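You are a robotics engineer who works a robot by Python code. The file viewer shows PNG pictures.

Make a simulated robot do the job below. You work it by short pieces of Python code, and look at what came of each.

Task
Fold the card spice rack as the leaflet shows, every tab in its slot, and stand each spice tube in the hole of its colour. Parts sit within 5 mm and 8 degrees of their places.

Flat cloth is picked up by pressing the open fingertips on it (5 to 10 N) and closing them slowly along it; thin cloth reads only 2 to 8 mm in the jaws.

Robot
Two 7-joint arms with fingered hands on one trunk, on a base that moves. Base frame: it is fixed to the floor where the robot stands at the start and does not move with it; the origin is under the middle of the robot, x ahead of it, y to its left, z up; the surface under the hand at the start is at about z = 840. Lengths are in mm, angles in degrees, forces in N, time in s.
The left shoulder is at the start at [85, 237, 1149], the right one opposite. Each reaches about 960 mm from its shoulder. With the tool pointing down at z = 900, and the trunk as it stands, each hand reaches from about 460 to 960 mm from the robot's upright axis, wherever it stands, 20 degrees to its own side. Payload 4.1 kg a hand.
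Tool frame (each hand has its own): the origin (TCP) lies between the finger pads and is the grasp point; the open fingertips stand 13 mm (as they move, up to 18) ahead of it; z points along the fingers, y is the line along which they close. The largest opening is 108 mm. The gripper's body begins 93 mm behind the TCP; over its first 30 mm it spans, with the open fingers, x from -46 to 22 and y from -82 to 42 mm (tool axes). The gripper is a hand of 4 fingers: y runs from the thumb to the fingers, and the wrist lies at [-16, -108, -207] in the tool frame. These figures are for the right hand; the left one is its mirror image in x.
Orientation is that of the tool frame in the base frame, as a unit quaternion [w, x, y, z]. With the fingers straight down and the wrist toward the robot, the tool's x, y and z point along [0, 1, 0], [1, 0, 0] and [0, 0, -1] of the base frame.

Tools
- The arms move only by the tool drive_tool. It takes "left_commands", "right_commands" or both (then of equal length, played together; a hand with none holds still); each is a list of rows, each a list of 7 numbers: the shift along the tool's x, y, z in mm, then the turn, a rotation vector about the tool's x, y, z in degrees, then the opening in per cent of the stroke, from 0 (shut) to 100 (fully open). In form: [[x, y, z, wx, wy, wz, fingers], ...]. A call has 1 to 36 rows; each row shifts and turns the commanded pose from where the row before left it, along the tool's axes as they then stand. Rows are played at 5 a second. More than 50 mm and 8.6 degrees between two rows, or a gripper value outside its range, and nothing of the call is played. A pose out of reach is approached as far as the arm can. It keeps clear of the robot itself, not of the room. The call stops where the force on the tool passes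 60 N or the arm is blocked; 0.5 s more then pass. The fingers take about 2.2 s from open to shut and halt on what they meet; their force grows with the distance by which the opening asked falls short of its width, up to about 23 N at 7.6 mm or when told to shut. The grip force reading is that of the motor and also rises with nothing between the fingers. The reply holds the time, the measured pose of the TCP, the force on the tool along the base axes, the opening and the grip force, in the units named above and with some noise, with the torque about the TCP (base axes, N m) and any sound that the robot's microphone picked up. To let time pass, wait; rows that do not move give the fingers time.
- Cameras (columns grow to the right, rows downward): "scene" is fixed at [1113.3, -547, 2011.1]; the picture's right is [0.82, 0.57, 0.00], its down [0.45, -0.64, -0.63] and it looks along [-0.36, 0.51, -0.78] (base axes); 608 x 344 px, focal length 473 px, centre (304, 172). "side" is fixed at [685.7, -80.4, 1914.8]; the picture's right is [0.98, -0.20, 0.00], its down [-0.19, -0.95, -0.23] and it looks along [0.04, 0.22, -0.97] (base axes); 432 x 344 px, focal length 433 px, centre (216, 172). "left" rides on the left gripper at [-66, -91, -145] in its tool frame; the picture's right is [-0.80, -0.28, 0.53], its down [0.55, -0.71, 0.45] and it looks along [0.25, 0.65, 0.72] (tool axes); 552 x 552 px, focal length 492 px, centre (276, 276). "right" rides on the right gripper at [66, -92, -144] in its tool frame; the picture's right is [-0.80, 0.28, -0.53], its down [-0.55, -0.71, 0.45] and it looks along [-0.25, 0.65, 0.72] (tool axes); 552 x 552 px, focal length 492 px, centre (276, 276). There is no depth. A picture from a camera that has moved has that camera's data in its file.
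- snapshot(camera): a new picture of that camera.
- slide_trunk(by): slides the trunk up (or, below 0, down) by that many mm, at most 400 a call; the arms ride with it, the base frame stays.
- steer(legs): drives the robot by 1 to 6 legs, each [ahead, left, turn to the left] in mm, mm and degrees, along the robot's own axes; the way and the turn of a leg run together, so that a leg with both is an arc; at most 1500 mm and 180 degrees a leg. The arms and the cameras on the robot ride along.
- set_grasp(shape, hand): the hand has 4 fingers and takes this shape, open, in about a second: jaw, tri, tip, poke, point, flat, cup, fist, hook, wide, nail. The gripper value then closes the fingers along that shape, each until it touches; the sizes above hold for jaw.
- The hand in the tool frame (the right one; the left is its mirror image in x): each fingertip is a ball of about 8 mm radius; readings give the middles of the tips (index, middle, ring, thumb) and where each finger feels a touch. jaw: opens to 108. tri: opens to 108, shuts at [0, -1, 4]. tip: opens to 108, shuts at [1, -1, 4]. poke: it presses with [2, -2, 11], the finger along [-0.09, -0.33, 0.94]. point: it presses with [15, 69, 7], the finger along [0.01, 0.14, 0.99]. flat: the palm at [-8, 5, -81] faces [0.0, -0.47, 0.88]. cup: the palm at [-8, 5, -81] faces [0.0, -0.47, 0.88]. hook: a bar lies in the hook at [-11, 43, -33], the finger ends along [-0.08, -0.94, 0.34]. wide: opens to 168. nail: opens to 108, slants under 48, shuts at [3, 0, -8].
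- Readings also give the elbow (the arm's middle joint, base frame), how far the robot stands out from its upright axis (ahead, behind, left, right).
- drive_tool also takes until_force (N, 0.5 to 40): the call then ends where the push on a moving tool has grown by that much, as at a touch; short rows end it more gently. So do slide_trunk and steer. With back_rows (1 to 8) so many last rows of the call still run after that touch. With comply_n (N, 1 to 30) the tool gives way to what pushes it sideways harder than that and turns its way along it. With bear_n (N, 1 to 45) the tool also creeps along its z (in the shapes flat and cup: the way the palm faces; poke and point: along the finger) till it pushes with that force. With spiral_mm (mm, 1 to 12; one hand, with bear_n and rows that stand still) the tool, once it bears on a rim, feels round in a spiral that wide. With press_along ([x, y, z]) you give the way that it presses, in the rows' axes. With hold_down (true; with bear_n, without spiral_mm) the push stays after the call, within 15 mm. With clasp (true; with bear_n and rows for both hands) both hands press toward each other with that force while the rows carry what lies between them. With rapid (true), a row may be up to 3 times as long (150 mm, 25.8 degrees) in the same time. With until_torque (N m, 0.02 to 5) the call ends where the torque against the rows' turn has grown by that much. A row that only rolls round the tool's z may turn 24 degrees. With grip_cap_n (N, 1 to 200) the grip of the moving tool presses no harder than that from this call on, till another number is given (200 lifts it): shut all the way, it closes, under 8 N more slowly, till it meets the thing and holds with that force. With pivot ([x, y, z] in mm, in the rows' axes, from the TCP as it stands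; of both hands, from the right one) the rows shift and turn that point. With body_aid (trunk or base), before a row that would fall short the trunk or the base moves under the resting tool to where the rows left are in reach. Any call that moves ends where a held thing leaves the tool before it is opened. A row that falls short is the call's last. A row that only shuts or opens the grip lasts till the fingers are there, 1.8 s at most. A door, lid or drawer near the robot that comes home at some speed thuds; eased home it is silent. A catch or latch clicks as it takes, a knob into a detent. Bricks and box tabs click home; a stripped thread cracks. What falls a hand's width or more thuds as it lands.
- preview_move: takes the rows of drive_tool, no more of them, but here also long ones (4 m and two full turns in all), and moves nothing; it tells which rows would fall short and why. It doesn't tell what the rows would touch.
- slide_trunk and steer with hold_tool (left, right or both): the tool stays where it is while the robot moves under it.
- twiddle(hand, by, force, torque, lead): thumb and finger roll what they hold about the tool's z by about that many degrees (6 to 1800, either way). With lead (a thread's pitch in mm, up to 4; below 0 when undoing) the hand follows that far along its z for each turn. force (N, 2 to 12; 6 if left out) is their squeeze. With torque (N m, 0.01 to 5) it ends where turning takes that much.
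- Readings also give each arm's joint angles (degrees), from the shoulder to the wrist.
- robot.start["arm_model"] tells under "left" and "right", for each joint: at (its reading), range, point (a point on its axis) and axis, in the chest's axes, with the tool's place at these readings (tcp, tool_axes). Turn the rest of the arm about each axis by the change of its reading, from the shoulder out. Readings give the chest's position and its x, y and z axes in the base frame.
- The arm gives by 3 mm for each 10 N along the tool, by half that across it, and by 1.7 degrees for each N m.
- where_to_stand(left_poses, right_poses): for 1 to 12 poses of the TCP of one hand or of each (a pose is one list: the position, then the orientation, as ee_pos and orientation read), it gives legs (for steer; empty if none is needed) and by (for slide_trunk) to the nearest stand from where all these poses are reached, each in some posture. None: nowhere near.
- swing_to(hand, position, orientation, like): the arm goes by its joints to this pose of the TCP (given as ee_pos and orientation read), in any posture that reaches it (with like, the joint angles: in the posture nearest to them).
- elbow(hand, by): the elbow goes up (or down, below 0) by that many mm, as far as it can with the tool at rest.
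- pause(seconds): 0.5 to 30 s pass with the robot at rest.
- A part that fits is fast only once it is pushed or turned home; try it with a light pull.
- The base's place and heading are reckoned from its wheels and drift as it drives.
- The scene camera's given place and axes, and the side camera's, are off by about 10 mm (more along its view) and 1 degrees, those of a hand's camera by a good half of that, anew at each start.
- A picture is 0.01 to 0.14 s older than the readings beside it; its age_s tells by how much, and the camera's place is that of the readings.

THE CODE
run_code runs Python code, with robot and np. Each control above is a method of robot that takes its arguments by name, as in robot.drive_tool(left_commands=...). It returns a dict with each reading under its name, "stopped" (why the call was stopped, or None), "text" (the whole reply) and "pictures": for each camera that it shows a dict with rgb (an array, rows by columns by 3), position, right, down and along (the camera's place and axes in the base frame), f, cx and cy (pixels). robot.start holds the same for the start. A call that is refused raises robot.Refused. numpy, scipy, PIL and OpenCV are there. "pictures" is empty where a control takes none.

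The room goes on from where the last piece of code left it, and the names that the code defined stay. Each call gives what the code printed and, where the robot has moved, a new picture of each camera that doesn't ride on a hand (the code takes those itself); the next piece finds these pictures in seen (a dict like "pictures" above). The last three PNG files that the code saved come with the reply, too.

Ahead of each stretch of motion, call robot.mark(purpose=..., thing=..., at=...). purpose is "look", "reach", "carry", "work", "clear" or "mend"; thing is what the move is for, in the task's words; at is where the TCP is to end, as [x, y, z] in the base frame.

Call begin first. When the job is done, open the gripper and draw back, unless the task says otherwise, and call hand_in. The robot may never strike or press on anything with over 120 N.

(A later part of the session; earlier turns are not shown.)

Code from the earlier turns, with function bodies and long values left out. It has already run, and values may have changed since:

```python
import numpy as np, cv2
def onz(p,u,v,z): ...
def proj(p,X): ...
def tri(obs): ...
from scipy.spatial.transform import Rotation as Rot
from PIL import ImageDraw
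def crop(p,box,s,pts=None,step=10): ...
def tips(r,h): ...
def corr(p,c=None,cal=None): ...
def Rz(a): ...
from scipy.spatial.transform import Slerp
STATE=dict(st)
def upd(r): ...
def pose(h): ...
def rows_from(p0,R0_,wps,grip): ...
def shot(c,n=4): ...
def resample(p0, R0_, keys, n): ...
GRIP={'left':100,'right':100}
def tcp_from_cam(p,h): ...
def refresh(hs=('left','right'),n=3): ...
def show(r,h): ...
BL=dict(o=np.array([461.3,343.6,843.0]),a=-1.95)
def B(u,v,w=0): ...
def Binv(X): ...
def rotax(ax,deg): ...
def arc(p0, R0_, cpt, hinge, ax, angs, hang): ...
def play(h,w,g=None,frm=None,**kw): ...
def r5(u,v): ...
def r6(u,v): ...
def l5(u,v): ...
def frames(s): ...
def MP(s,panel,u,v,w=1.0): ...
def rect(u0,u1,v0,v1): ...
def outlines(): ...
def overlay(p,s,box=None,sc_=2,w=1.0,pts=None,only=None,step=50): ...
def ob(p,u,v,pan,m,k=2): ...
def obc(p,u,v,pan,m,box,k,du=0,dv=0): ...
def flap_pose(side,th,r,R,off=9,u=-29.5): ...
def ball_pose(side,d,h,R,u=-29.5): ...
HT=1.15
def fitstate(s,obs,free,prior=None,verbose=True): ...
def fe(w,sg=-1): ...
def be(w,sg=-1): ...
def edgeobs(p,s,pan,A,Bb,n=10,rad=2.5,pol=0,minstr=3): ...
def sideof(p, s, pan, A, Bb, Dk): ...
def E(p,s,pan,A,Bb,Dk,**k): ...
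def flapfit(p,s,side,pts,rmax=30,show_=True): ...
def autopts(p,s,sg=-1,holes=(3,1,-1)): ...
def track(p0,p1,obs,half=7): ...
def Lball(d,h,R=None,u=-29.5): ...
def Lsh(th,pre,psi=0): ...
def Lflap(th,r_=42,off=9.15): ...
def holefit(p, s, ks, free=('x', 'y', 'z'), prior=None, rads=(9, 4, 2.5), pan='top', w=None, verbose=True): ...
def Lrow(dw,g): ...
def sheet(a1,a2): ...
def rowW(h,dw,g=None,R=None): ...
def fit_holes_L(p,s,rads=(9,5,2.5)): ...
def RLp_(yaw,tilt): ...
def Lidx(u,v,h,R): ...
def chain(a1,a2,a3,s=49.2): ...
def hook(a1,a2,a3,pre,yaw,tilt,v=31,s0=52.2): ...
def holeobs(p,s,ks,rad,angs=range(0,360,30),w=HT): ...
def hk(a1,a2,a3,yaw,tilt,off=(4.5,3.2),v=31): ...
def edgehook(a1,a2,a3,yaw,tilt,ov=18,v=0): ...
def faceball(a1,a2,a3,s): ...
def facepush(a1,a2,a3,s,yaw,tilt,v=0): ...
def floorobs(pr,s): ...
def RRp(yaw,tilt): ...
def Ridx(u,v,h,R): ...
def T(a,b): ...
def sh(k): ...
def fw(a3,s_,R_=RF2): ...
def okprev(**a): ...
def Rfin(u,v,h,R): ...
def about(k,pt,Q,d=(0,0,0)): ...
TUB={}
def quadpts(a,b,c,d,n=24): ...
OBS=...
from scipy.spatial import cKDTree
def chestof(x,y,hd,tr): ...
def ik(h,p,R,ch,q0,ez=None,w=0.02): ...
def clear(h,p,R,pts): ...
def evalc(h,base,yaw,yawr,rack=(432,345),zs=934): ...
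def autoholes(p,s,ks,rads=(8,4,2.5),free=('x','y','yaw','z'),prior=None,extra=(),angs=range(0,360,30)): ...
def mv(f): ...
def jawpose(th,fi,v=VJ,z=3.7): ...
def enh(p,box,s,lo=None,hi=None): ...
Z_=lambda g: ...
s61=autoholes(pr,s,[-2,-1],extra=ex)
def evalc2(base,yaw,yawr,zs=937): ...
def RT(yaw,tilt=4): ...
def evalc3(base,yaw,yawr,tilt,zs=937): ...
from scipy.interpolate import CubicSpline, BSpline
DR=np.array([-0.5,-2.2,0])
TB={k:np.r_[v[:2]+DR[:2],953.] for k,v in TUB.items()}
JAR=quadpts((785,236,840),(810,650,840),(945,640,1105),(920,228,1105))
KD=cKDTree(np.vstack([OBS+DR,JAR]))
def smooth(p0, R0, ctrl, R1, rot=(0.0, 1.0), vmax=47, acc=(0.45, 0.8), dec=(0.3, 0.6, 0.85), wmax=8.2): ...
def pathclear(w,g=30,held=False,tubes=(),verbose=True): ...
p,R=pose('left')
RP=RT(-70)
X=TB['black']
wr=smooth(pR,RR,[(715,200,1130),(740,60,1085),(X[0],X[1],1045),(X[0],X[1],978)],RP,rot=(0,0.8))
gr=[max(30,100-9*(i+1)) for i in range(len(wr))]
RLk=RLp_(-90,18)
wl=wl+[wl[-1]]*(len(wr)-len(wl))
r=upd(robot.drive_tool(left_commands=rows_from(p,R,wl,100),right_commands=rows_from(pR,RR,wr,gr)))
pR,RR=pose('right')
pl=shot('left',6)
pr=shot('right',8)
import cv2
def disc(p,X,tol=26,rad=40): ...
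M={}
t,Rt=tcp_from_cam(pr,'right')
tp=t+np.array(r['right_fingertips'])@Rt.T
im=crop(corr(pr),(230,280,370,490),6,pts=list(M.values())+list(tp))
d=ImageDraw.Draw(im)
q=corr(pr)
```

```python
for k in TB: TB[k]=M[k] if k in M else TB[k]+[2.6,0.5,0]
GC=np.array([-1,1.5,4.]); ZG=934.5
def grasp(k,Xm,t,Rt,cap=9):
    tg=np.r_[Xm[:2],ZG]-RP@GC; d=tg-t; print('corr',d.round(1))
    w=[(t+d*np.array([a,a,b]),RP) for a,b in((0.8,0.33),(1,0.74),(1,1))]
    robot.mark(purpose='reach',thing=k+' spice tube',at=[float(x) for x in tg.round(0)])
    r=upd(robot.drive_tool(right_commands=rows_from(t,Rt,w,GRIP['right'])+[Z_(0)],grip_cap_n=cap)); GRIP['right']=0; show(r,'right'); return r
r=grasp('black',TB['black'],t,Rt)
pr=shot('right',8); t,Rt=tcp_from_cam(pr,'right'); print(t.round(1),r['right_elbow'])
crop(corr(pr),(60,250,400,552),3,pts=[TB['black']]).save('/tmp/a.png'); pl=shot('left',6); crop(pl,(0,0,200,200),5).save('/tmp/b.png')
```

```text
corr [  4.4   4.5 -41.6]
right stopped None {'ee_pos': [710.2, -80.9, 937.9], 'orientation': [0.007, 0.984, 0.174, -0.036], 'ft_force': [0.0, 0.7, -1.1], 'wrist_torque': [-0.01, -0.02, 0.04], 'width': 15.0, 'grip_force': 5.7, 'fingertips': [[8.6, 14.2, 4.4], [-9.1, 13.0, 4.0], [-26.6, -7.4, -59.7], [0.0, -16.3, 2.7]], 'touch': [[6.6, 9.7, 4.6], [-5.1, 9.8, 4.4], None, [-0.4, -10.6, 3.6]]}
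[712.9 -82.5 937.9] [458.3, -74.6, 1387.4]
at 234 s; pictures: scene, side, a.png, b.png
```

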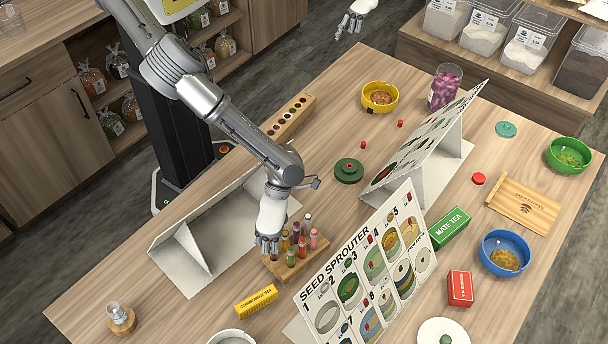

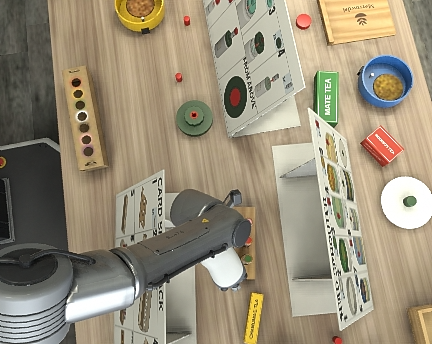

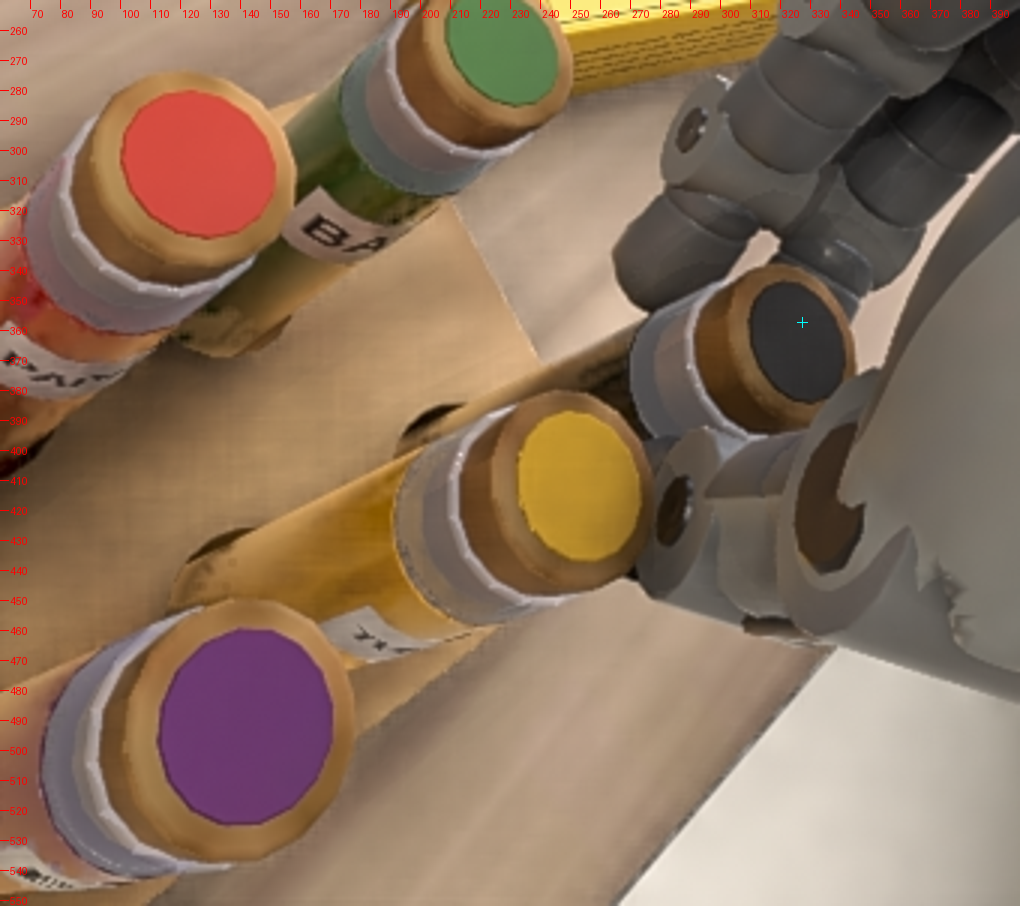

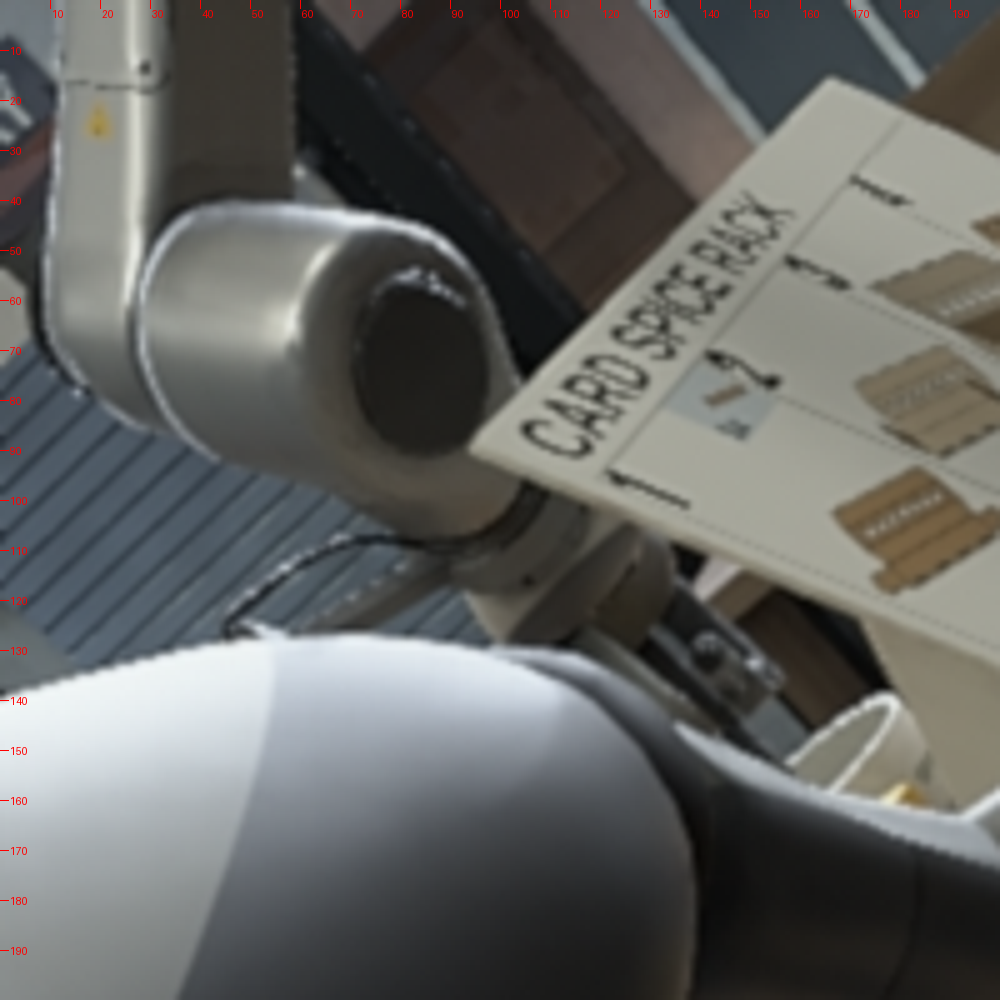

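```python
GC=np.array([0,0.3,4.])
HV=dict(red=93,yellow=62,green=31,white=0,black=-31,pink=-62,purple=-93)
RQ=RT(0); LEFT=[k for k in TB if k!='black']; PLACED=[]
def others(): return [TB[k] for k in LEFT]+[B(-30,HV[k],106) for k in PLACED]
def carrypath(k,t,Rt,zh=997):
    H=B(-30,HV[k],0)-RQ@GC; x,y=t[:2]
    ctrl=[(x,y,1000),(x,y,1072),((x+722)/2,y+45,1072),(728,150,1070),(660,250,1068),(H[0]+45,H[1]-12,1066),(H[0],H[1],1064),(H[0],H[1],zh)]
    return smooth(t,Rt,ctrl,RQ,rot=(0.2,0.85),acc=(0.35,0.6,0.85))
w=carrypath('black',t,Rt); print(pathclear(w,14,held=True,tubes=others()))
okprev(right_commands=rows_from(t,Rt,w,0))
```

```text
0 [713. -83. 953.]  [('Tth', 6), ('Ttube', 17)] ez 1395
1 [713. -82. 980.]  [('Ttube', 17), ('Tth', 18)] ez 1417
2 [ 713.  -81. 1018.]  [('Ttube', 16), ('Tth', 50)] ez 1446
3 [ 714.  -71. 1061.]  [('Ttube', 19), ('hand', 76)] ez 1476
4 [ 717.  -29. 1072.]  [('Ttube', 23), ('hand', 76)] ez 1484
5 [ 720.   15. 1071.]  [('Ttube', 26), ('hand', 72)] ez 1486
6 [ 721.   60. 1071.]  [('Ttube', 31), ('hand', 65)] ez 1488
7 [ 719.  105. 1070.]  [('hand', 57), ('th', 62)] ez 1489
8 [ 712.  149. 1070.]  [('hand', 52), ('th', 68)] ez 1491
9 [ 695.  190. 1069.]  [('hand', 57), ('ring', 73)] ez 1496
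10 [ 666.  224. 1068.]  [('hand', 68), ('ring', 72)] ez 1505
11 [ 629.  248. 1068.]  [('ring', 78), ('hand', 83)] ez 1515
12 [ 588.  266. 1067.]  [('ring', 95), ('hand', 105)] ez 1525
13 [ 546.  281. 1067.]  [('ring', 119), ('hand', 132)] ez 1531
14 [ 503.  293. 1066.]  [('ring', 146), ('tube', 157)] ez 1534
15 [ 460.  305. 1062.]  [('ring', 175), ('tube', 179)] ez 1528
16 [ 435.  311. 1037.]  [('ring', 183), ('tube', 187)] ez 1500
17 [ 431.  313. 1010.]  [('ring', 177), ('tube', 182)] ez 1475
18 [431. 313. 997.]  [('ring', 173), ('tube', 179)] ez 1463
(6, 'Tth', 0)
every row is in reach
at 234 s; pictures: scene, side
```

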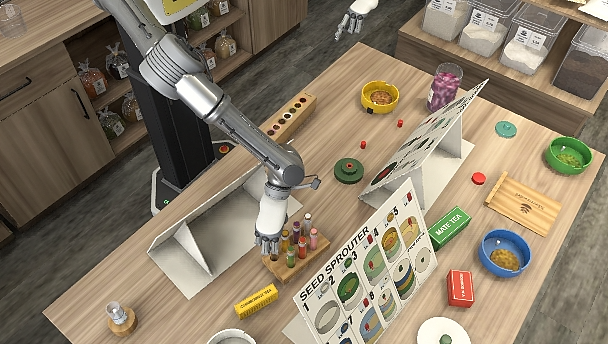

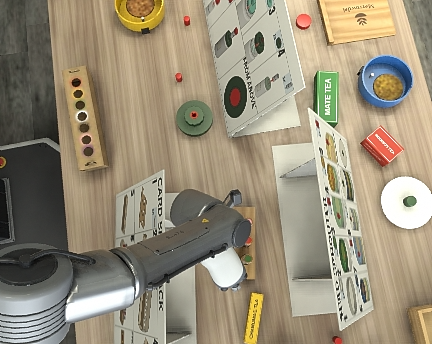

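```python
w=carrypath('black',t,Rt,1003)
robot.mark(purpose='carry',thing='black spice tube',at=[float(x) for x in B(-30,HV['black'],92).round(0)])
r=play('right',w,0,frm=(t,Rt)); print(r['right_elbow'],r['right_joint angles'])
pr=shot('right',8); t,Rt=tcp_from_cam(pr,'right'); print(t.round(1),(t-w[-1][0]).round(1)); pl=shot('left',8)
s62=dict(s61,x=BL['o'][0],y=BL['o'][1],yaw=BL['a'],z=841.3)
overlay(pr,s62,(0,200,400,552),3,-HT,only=['top']).save('/tmp/a.png'); overlay(pl,s62,(220,40,440,320),4,-HT,only=['top']).save('/tmp/b.png')
```

```text
right stopped None {'ee_pos': [431.7, 312.5, 1003.6], 'orientation': [0.024, 0.706, 0.707, -0.029], 'ft_force': [0.5, -0.2, 0.5], 'wrist_torque': [-0.01, 0.01, 0.0], 'width': 12.3, 'grip_force': 6.5, 'fingertips': [[10.3, 14.6, 4.0], [-8.6, 12.5, 3.8], [-27.3, -3.8, -70.9], [-0.4, -14.1, 2.7]], 'touch': [[7.3, 10.8, 4.0], [-5.4, 7.3, 4.7], None, [1.2, -9.0, 3.0]]}
[468.3, 149.1, 1459.8] [101.7, 11.2, -114.4, 115.6, -129.2, 75.8, -41.4]
[ 433.1  312.2 1002.6] [ 2.5 -0.4 -0.4]
at 238 s; pictures: scene, side, a.png, b.png
```

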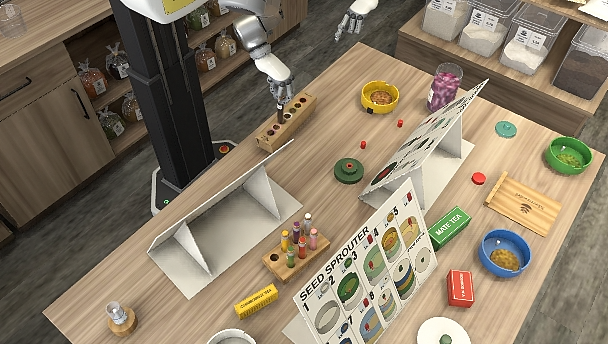

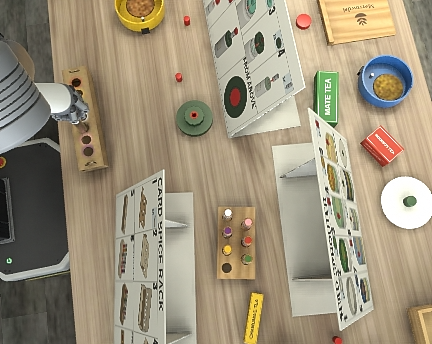

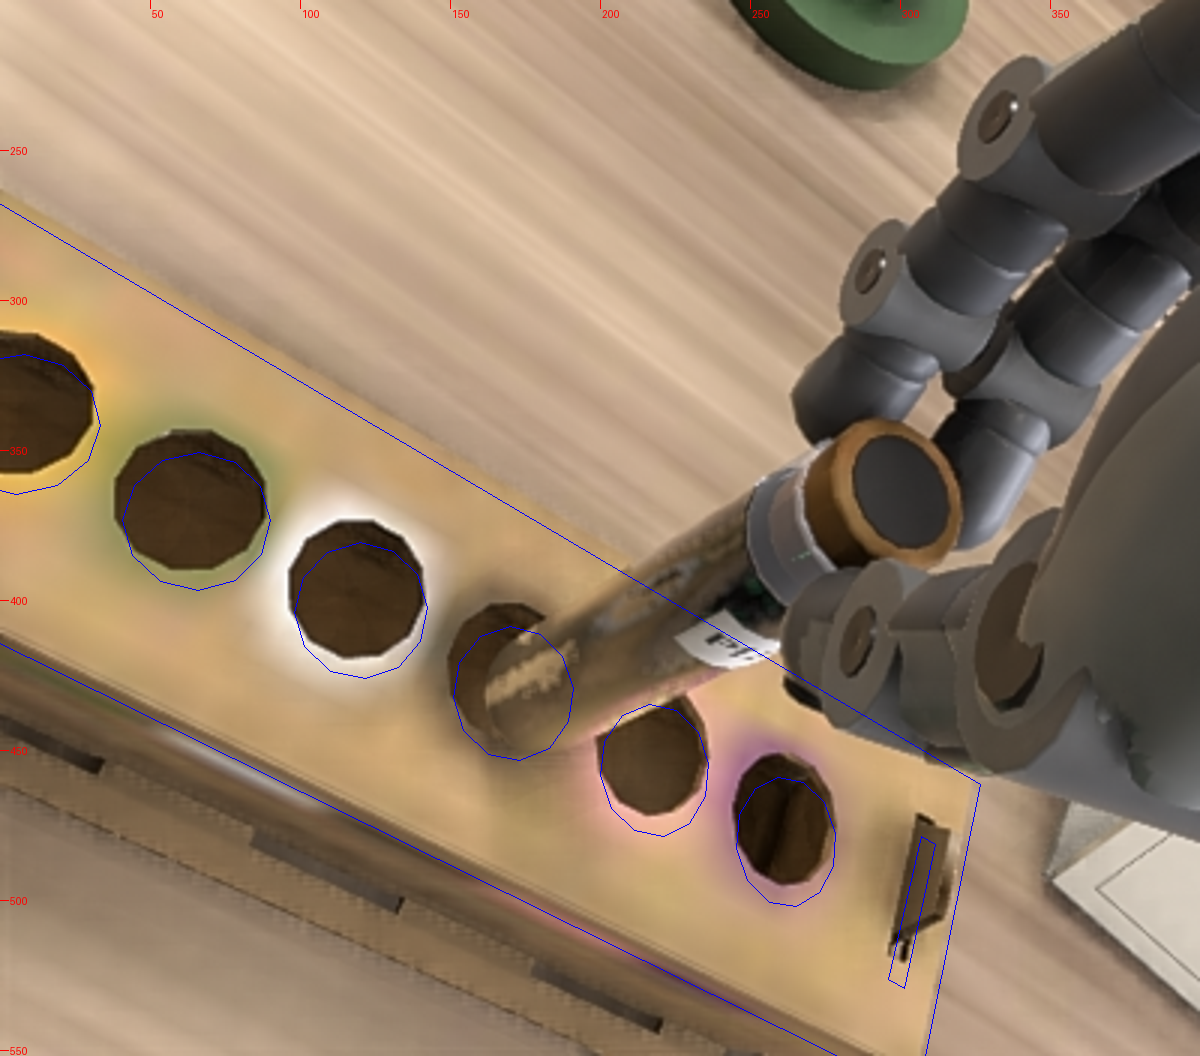

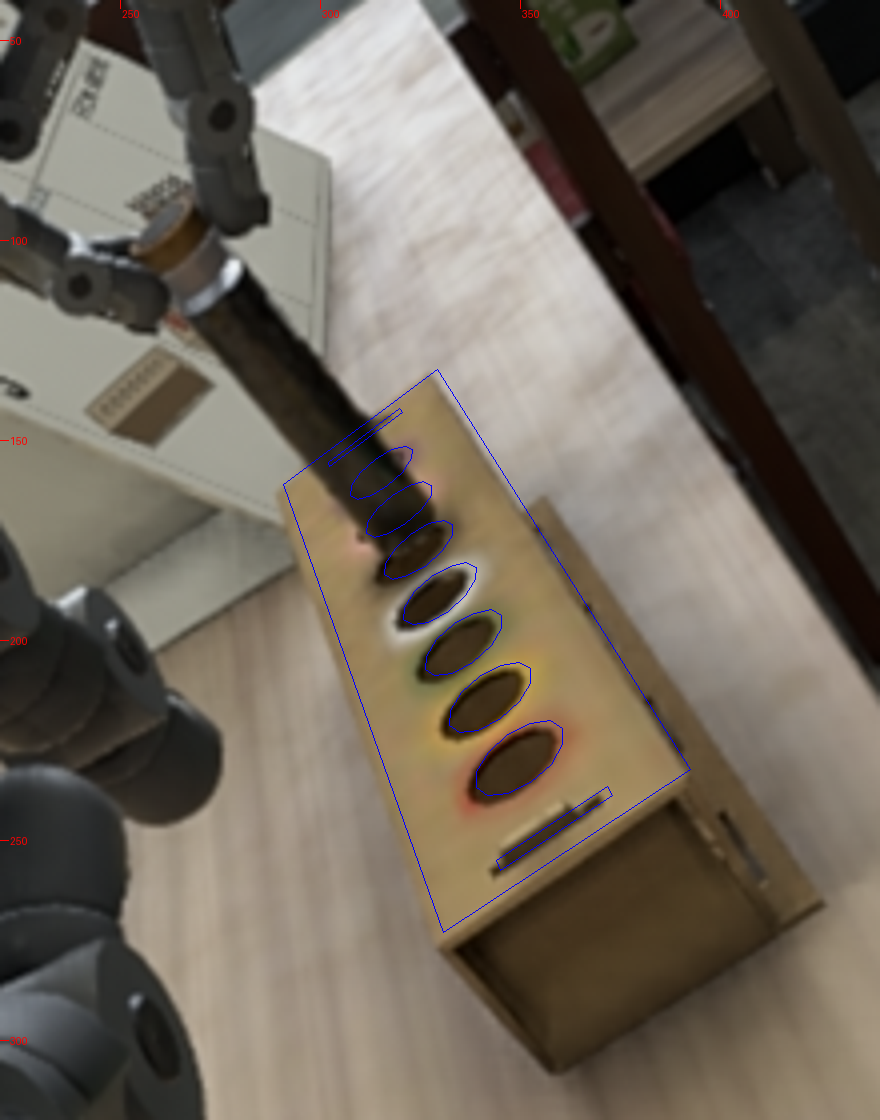

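```python
s62r=autoholes(pr,s62,[-3,0,1,2],rads=(10,6,3,2.5),prior=dict(z=(841.3,2)))
s62l=autoholes(pl,s62,[0,1,2,3],rads=(4,2.5,2),prior=dict(z=(841.3,2)))
pr=shot('right',16); pl=shot('left',16)
enh(pr,(130,320,340,480),6).save('/tmp/a.png'); enh(pl,(235,70,355,205),8).save('/tmp/b.png')
```

```text
84 {'x': 462.19, 'y': 347.23, 'yaw': 2.15, 'z': 842.84}
96 {'x': 462.27, 'y': 348.32, 'yaw': 2.07, 'z': 842.95}
at 238 s; pictures: a.png, b.png
```

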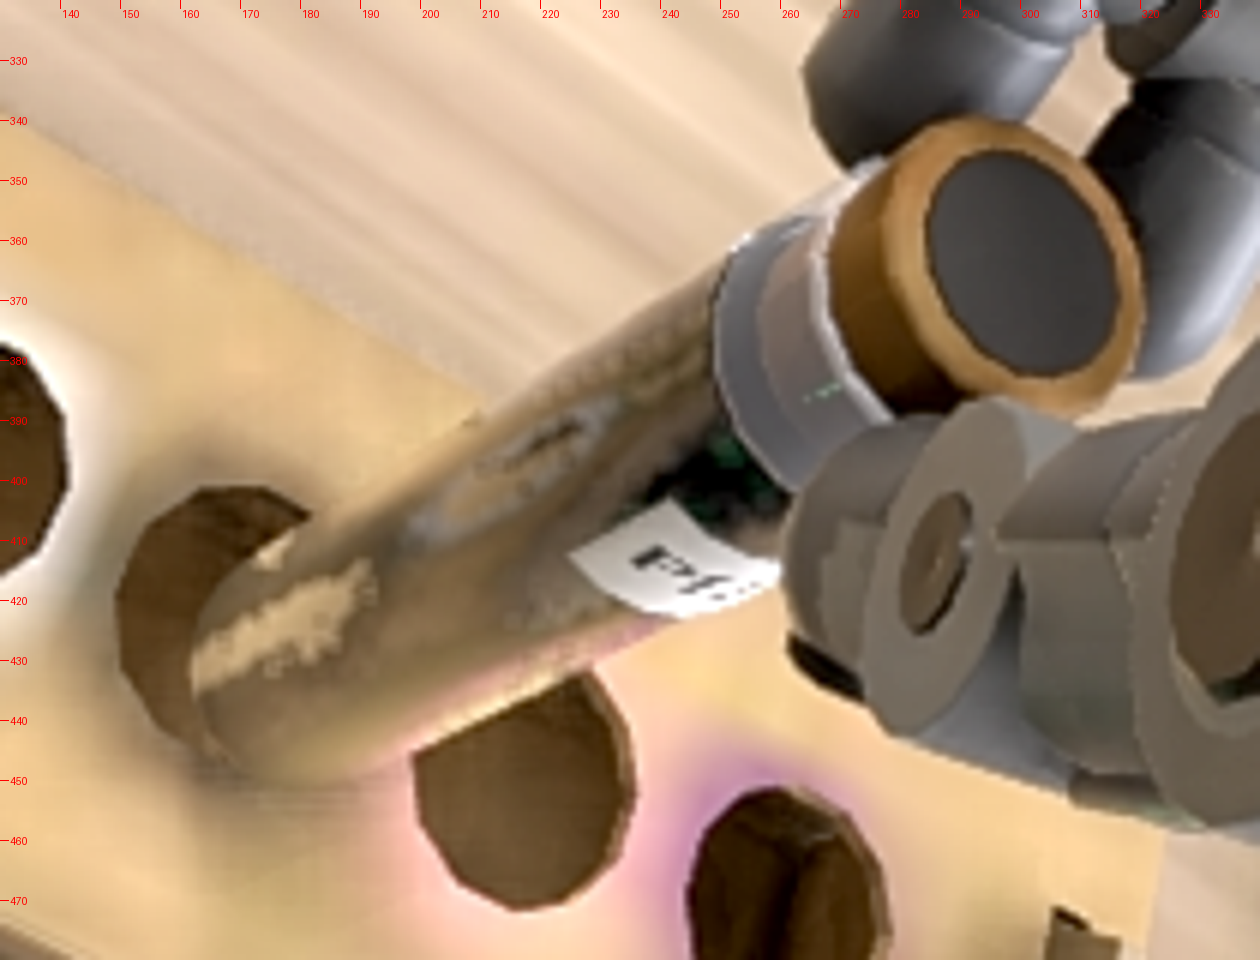

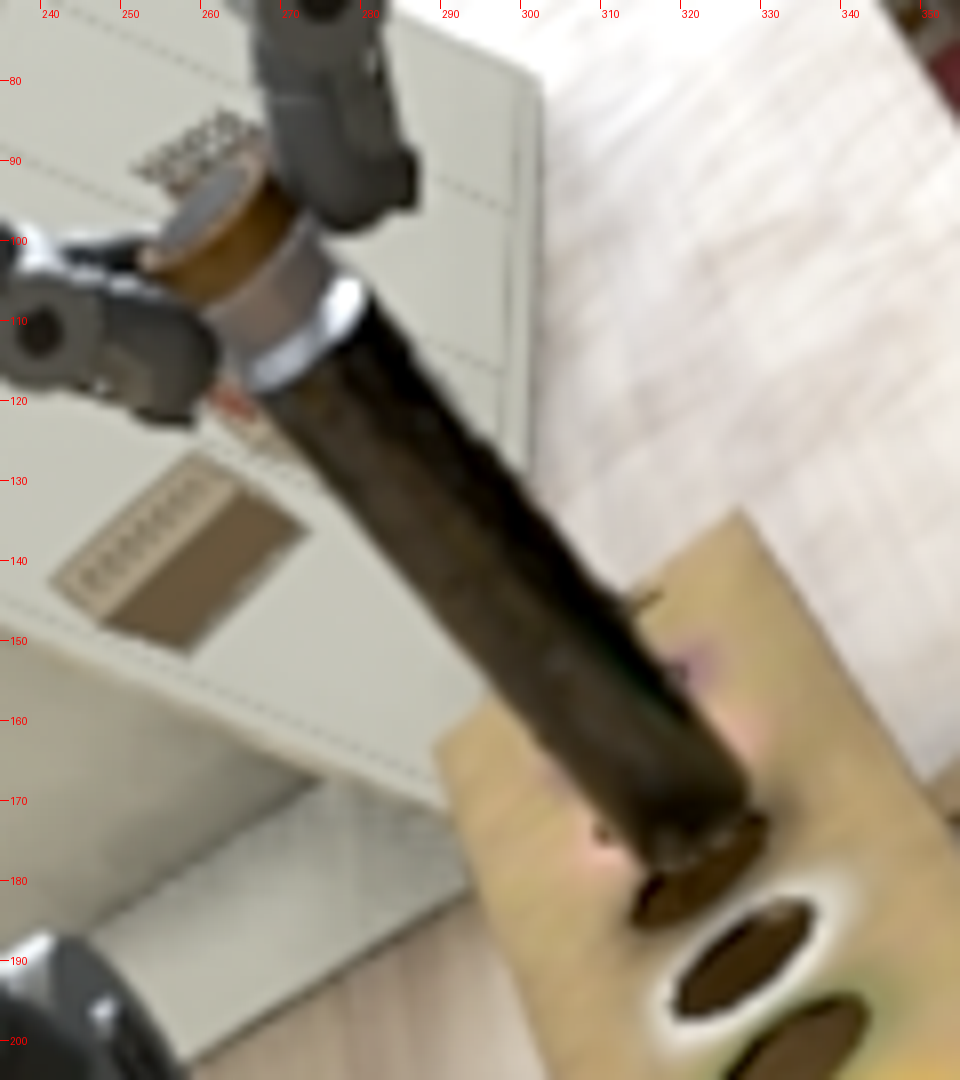

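```python
def inrack(p,s):
    # camera expressed in the rack frame of state s
    q=dict(corr(p)); Q=Rz(s['yaw']); o=np.array([s['x'],s['y'],s['z']])
    q['position']=Q.T@(q['position']-o)
    for k in('right','down','along'): q[k]=Q.T@q[k]
    return q
def ringpts(c,ax,r_,n=24):
    ax=ax/np.linalg.norm(ax); e1=np.cross(ax,[0,1,0]); e1/=np.linalg.norm(e1); e2=np.cross(ax,e1)
    return [c+r_*(np.cos(a)*e1+np.sin(a)*e2) for a in np.linspace(0,2*np.pi,n+1)]
def drawtube(q,box,k,top,bot,r_=10):
    im=enh(q,box,k); d=ImageDraw.Draw(im); ax=top-bot; u=ax/np.linalg.norm(ax)
    for c,rr in((top,7.25),(top-7*u,r_),(bot+1.0*u,r_),(bot,r_-1)):
        d.line([tuple((proj(q,x)-box[:2])*k) for x in ringpts(c,ax,rr)],fill=(0,255,255))
    return im
qr,ql=inrack(pr,s62r),inrack(pl,s62l)
top,e=tri([(qr,130+1022/6,320+263/6),(ql,235+203/8,70+211/8)]); print(top.round(1),e)
bot,e=tri([(qr,181,431.5),(ql,321.5,172.7)]); print(bot.round(1),e,np.linalg.norm(top-bot))
Q=Rz(s62r['yaw']); o=np.array([s62r['x'],s62r['y'],s62r['z']]); print('TCP in rack',(Q.T@(t-o)).round(1),'top in tool',(Rt.T@(o+Q@top-t)).round(1))
drawtube(qr,(130,320,340,480),6,top,bot).save('/tmp/a.png'); drawtube(ql,(235,70,355,205),8,top,bot).save('/tmp/b.png')
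```

```text
[-29.4 -31.1 164.2] [array([-0.3,  0.4]), array([-0.2,  0. ])]
[-32.7 -36.5  57.5] [array([-0.1,  0.1]), array([-0.,  0.])] 106.93577705862364
TCP in rack [-30.3 -33.9 159.7] top in tool [ 2.5  0.8 -4.7]
at 238 s; pictures: a.png, b.png
```

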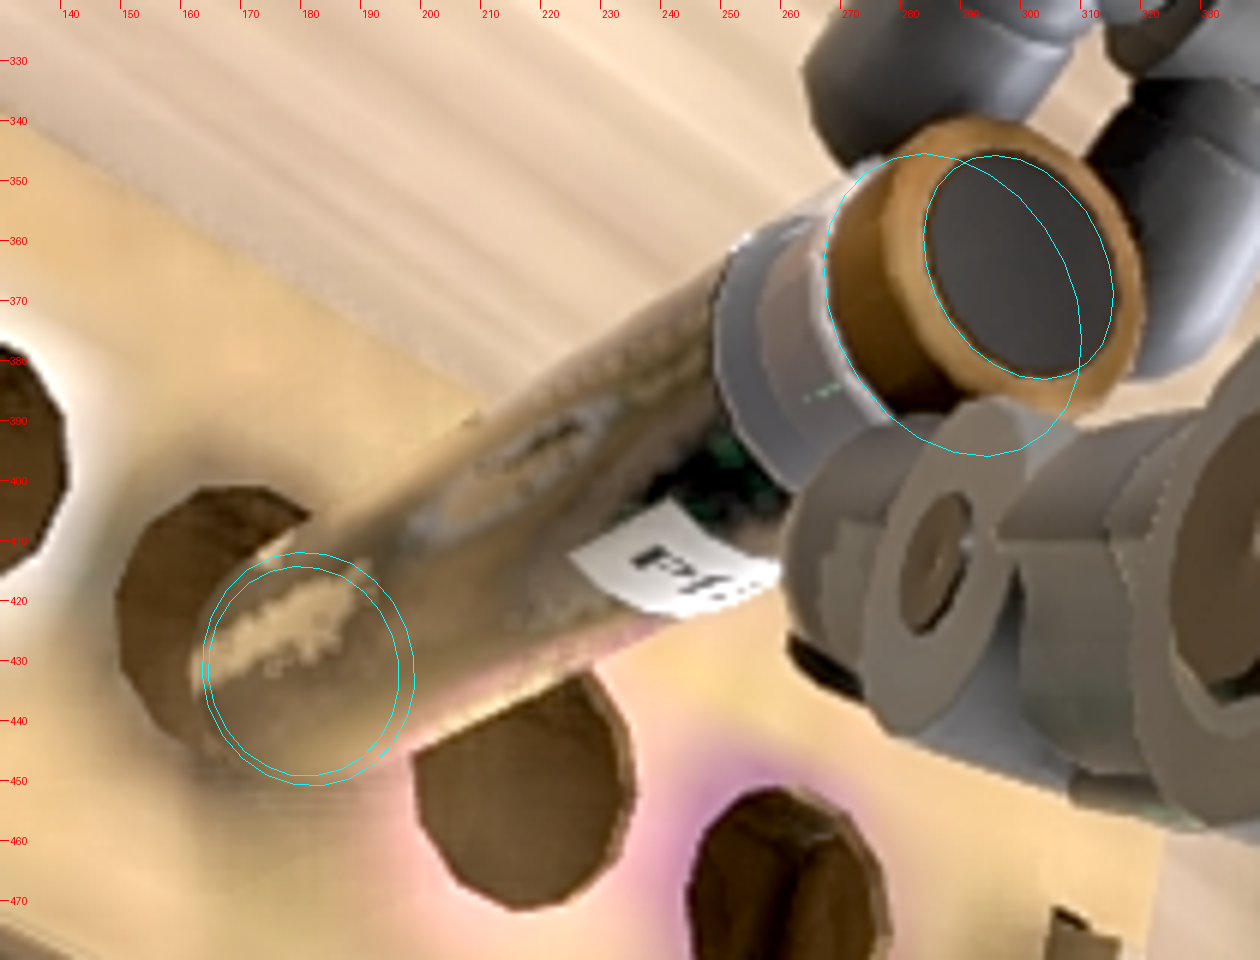

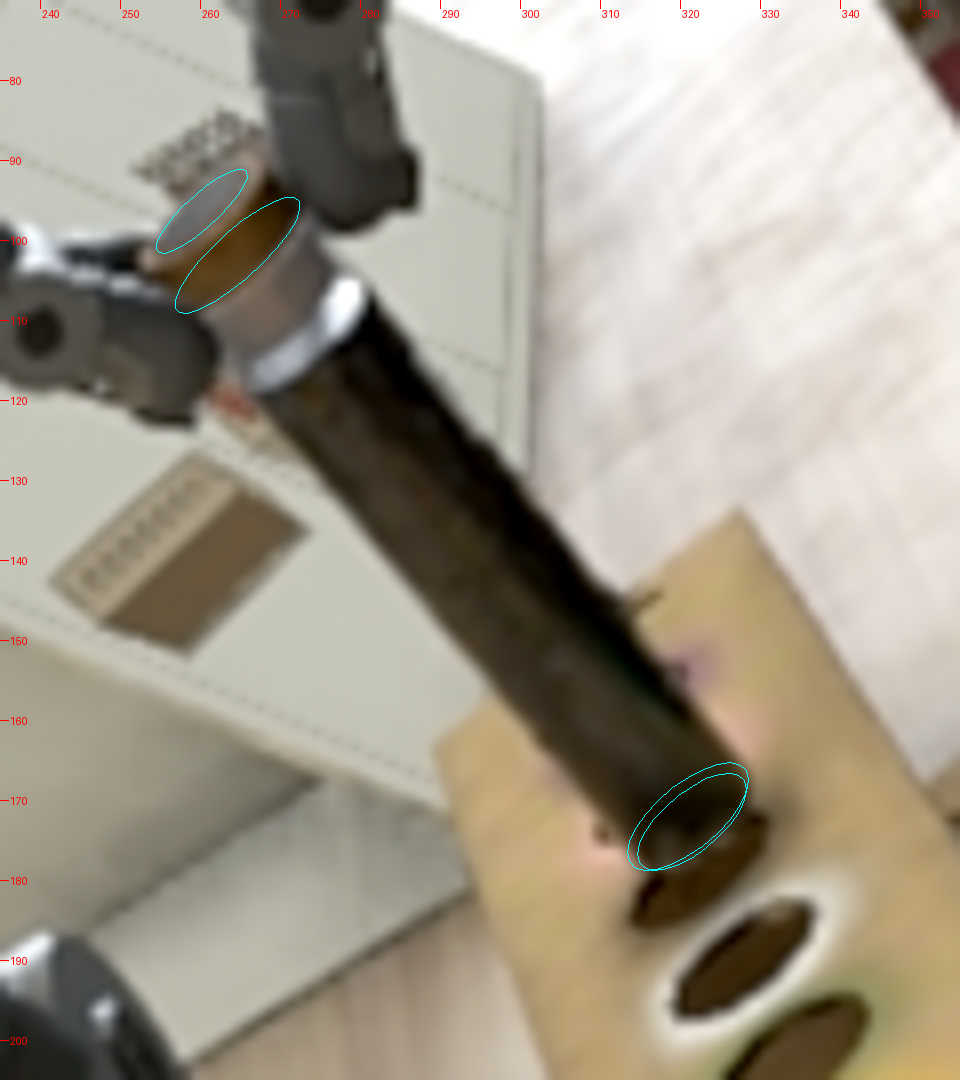

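```python
def upright(top,bot,k,s,t,Rt,dz=0):
    Q=Rz(s['yaw']); o=np.array([s['x'],s['y'],s['z']]); T_,B_=o+Q@top,o+Q@bot
    ax=(T_-B_)/np.linalg.norm(T_-B_); rv=np.cross(ax,[0,0,1.]); Ro=Rot.from_rotvec(rv).as_matrix()
    Bn=o+Q@np.array([-30,HV[k],bot[2]+dz])
    return Bn+Ro@(t-B_),Ro@Rt
k1=upright(top,bot,'black',s62r,t,Rt,-1); print(k1[0]-t)
r=play('right',[k1],0,frm=(t,Rt))
pr=shot('right',12); pl=shot('left',12); t,Rt=tcp_from_cam(pr,'right')
s62r=autoholes(pr,s62r,[-3,0,1,2],rads=(6,3,2.5),prior=dict(z=(842.8,0.7)))
s62l=autoholes(pl,s62l,[0,1,2,3],rads=(2.5,2),prior=dict(z=(842.9,0.7)))
qr,ql=inrack(pr,s62r),inrack(pl,s62l)
tp_,bt_=np.array([-30,-31,163.4]),np.array([-30,-31,56.5])
drawtube(qr,(130,320,340,480),6,tp_,bt_).save('/tmp/a.png'); drawtube(ql,(235,70,355,205),8,tp_,bt_).save('/tmp/b.png')
```

```text
[-0.42439715  0.32710855 -0.9735912 ]
right stopped None {'ee_pos': [430.5, 313.3, 1002.4], 'orientation': [0.014, 0.706, 0.708, 0.004], 'ft_force': [0.5, 0.1, -0.4], 'wrist_torque': [0.01, 0.0, -0.02], 'width': 12.1, 'grip_force': 6.0, 'fingertips': [[10.3, 14.6, 4.0], [-8.6, 12.5, 3.8], [-27.3, -3.8, -70.9], [-0.4, -14.1, 2.7]], 'touch': [[6.6, 10.2, 3.9], [-5.8, 6.4, 4.4], None, [1.5, -9.0, 3.2]]}
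88 {'x': 461.12, 'y': 346.23, 'yaw': 2.27, 'z': 841.98}
96 {'x': 462.59, 'y': 348.46, 'yaw': 2.08, 'z': 843.01}
at 239 s; pictures: scene, side, a.png, b.png
```

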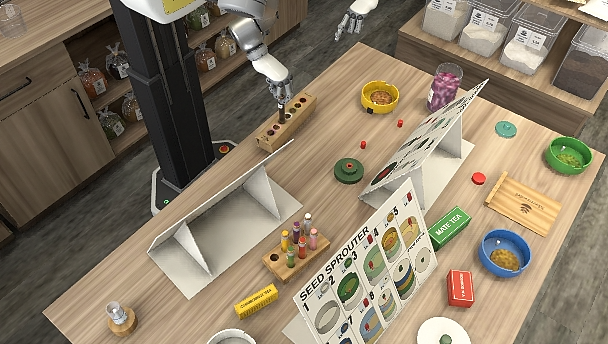

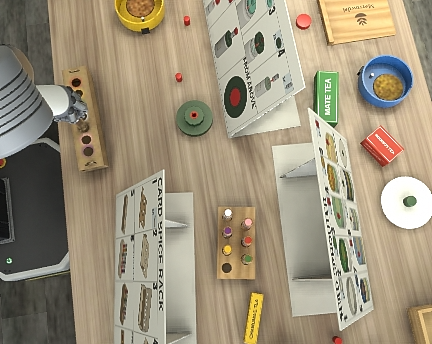

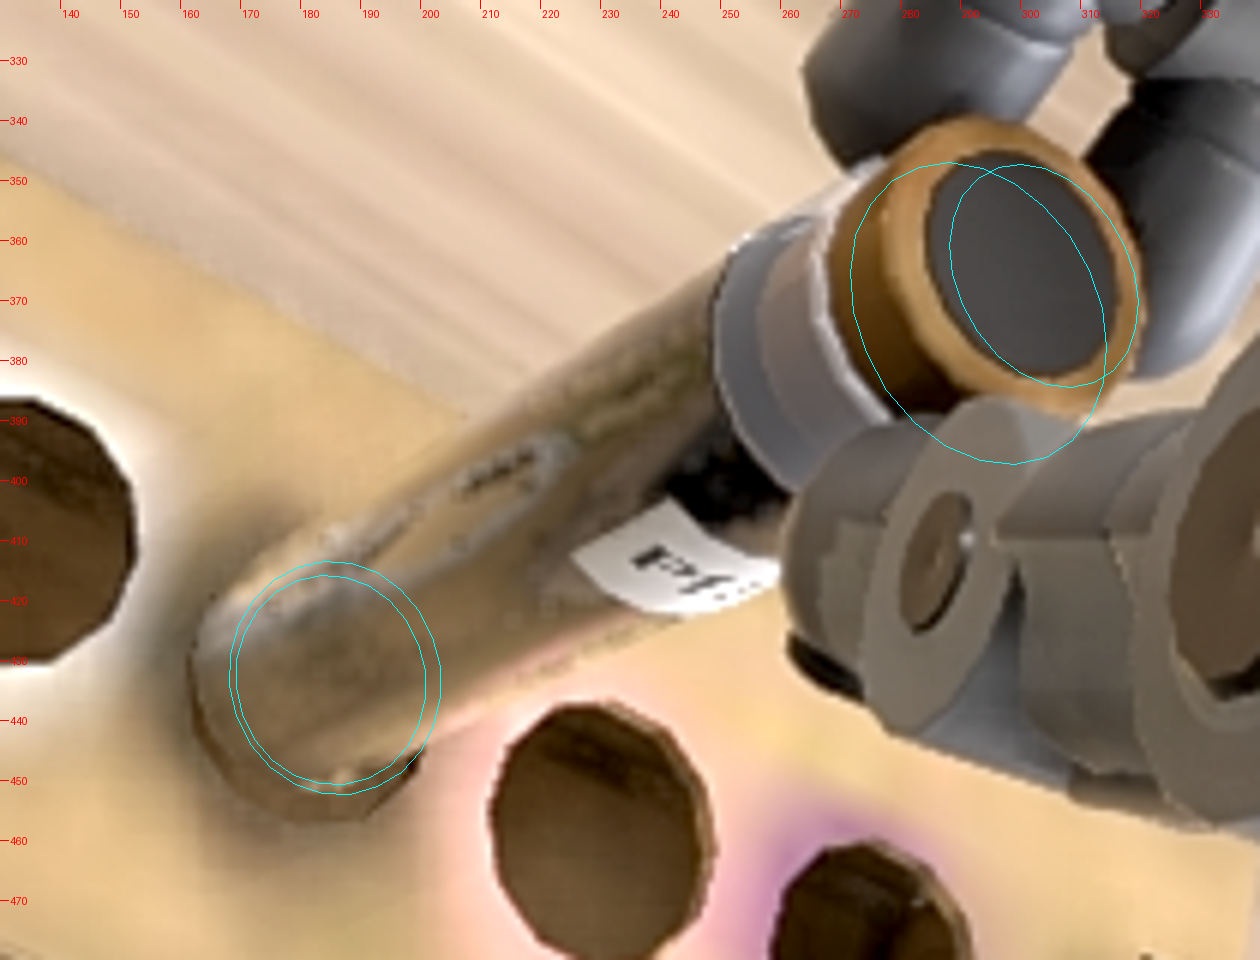

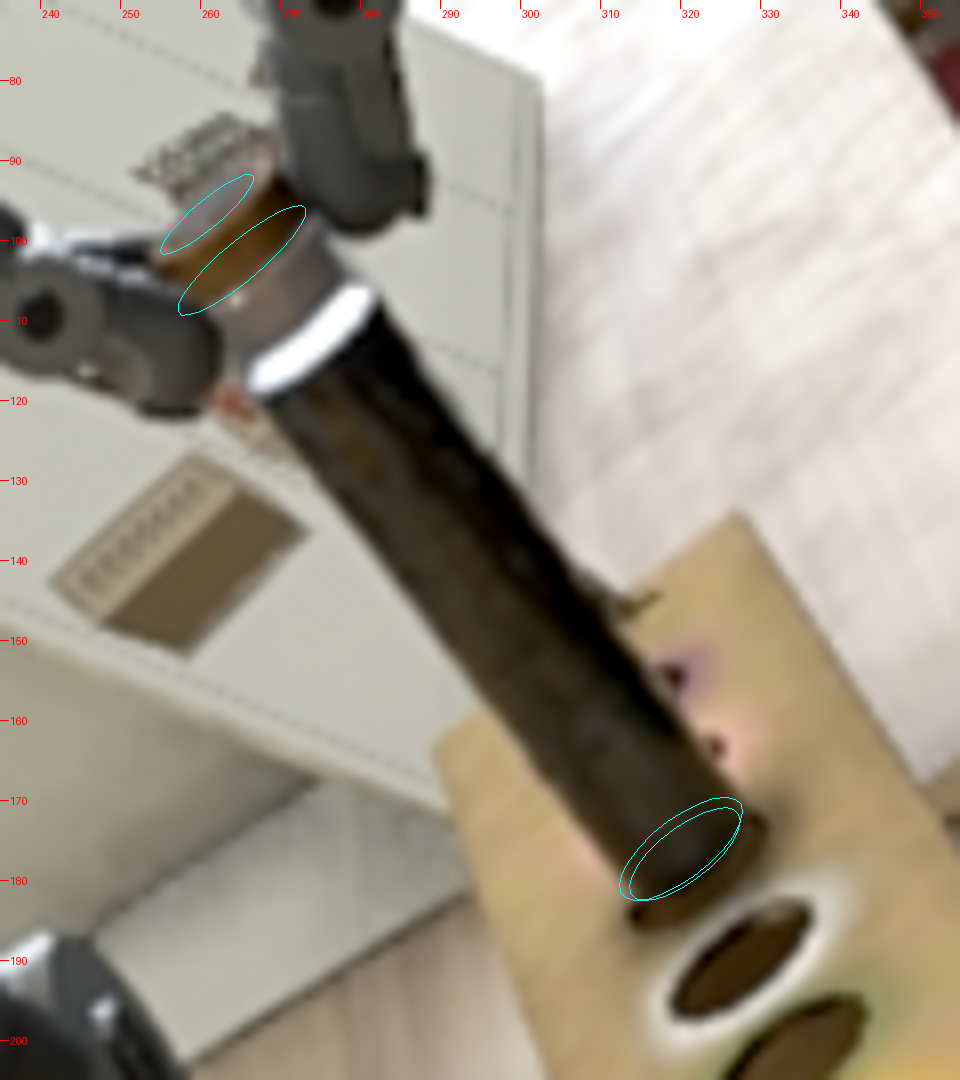

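```python
bt=onz(qr,180.5,431.3,56.5); tp=onz(qr,300.3,363.8,163.4); print(bt.round(1),tp.round(1))
d=Rz(s62r['yaw'])@np.r_[np.array([-30,-31])-bt[:2],0]; print(d)
w=[(t+d+[0,0,-z],Rt) for z in(0.5,5,15,30,45,54,59)]
robot.mark(purpose='carry',thing='black spice tube',at=[float(x) for x in (t+d-[0,0,55.5]).round(0)])
r=play('right',w,0,frm=(t,Rt),until_force=2.5)
pr=shot('right',12); pl=shot('left',12); t0=t; t,Rt=tcp_from_cam(pr,'right'); print((t-t0).round(1))
s62l=autoholes(pl,s62l,[0,1,2,3],rads=(2.5,2),prior=dict(z=(842.9,0.7))); ql=inrack(pl,s62l)
tp_,bt_=np.array([-30,-31,108.1]),np.array([-30,-31,1.15])
crop(pr,(60,250,400,552),3).save('/tmp/a.png'); drawtube(ql,(255,100,375,235),8,tp_,bt_).save('/tmp/b.png')
```

```text
[-30.3 -28.1  56.5] [-30.2 -29.2 163.4]
[ 0.46023892 -2.86830133  0.        ]
right stopped stopped in row 7 (right hand): the force on the tool changed by as much as was asked; the commanded pose now lies on the row's line, as far along as the tool got {'ee_pos': [430.3, 311.0, 945.8], 'orientation': [0.014, 0.706, 0.708, 0.004], 'ft_force': [-0.5, 0.3, 0.3], 'wrist_torque': [0.01, 0.01, -0.01], 'width': 13.4, 'grip_force': 6.4, 'fingertips': [[10.3, 14.6, 4.0], [-8.6, 12.5, 3.8], [-27.3, -3.8, -70.9], [-0.4, -14.1, 2.7]], 'touch': [[6.7, 10.7, 4.6], [-5.3, 7.2, 4.2], None, [0.8, -8.8, 2.6]]}
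[ -0.2  -1.9 -55.2]
96 {'x': 459.53, 'y': 348.38, 'yaw': 1.88, 'z': 842.76}
at 242 s; pictures: scene, side, a.png, b.png
```

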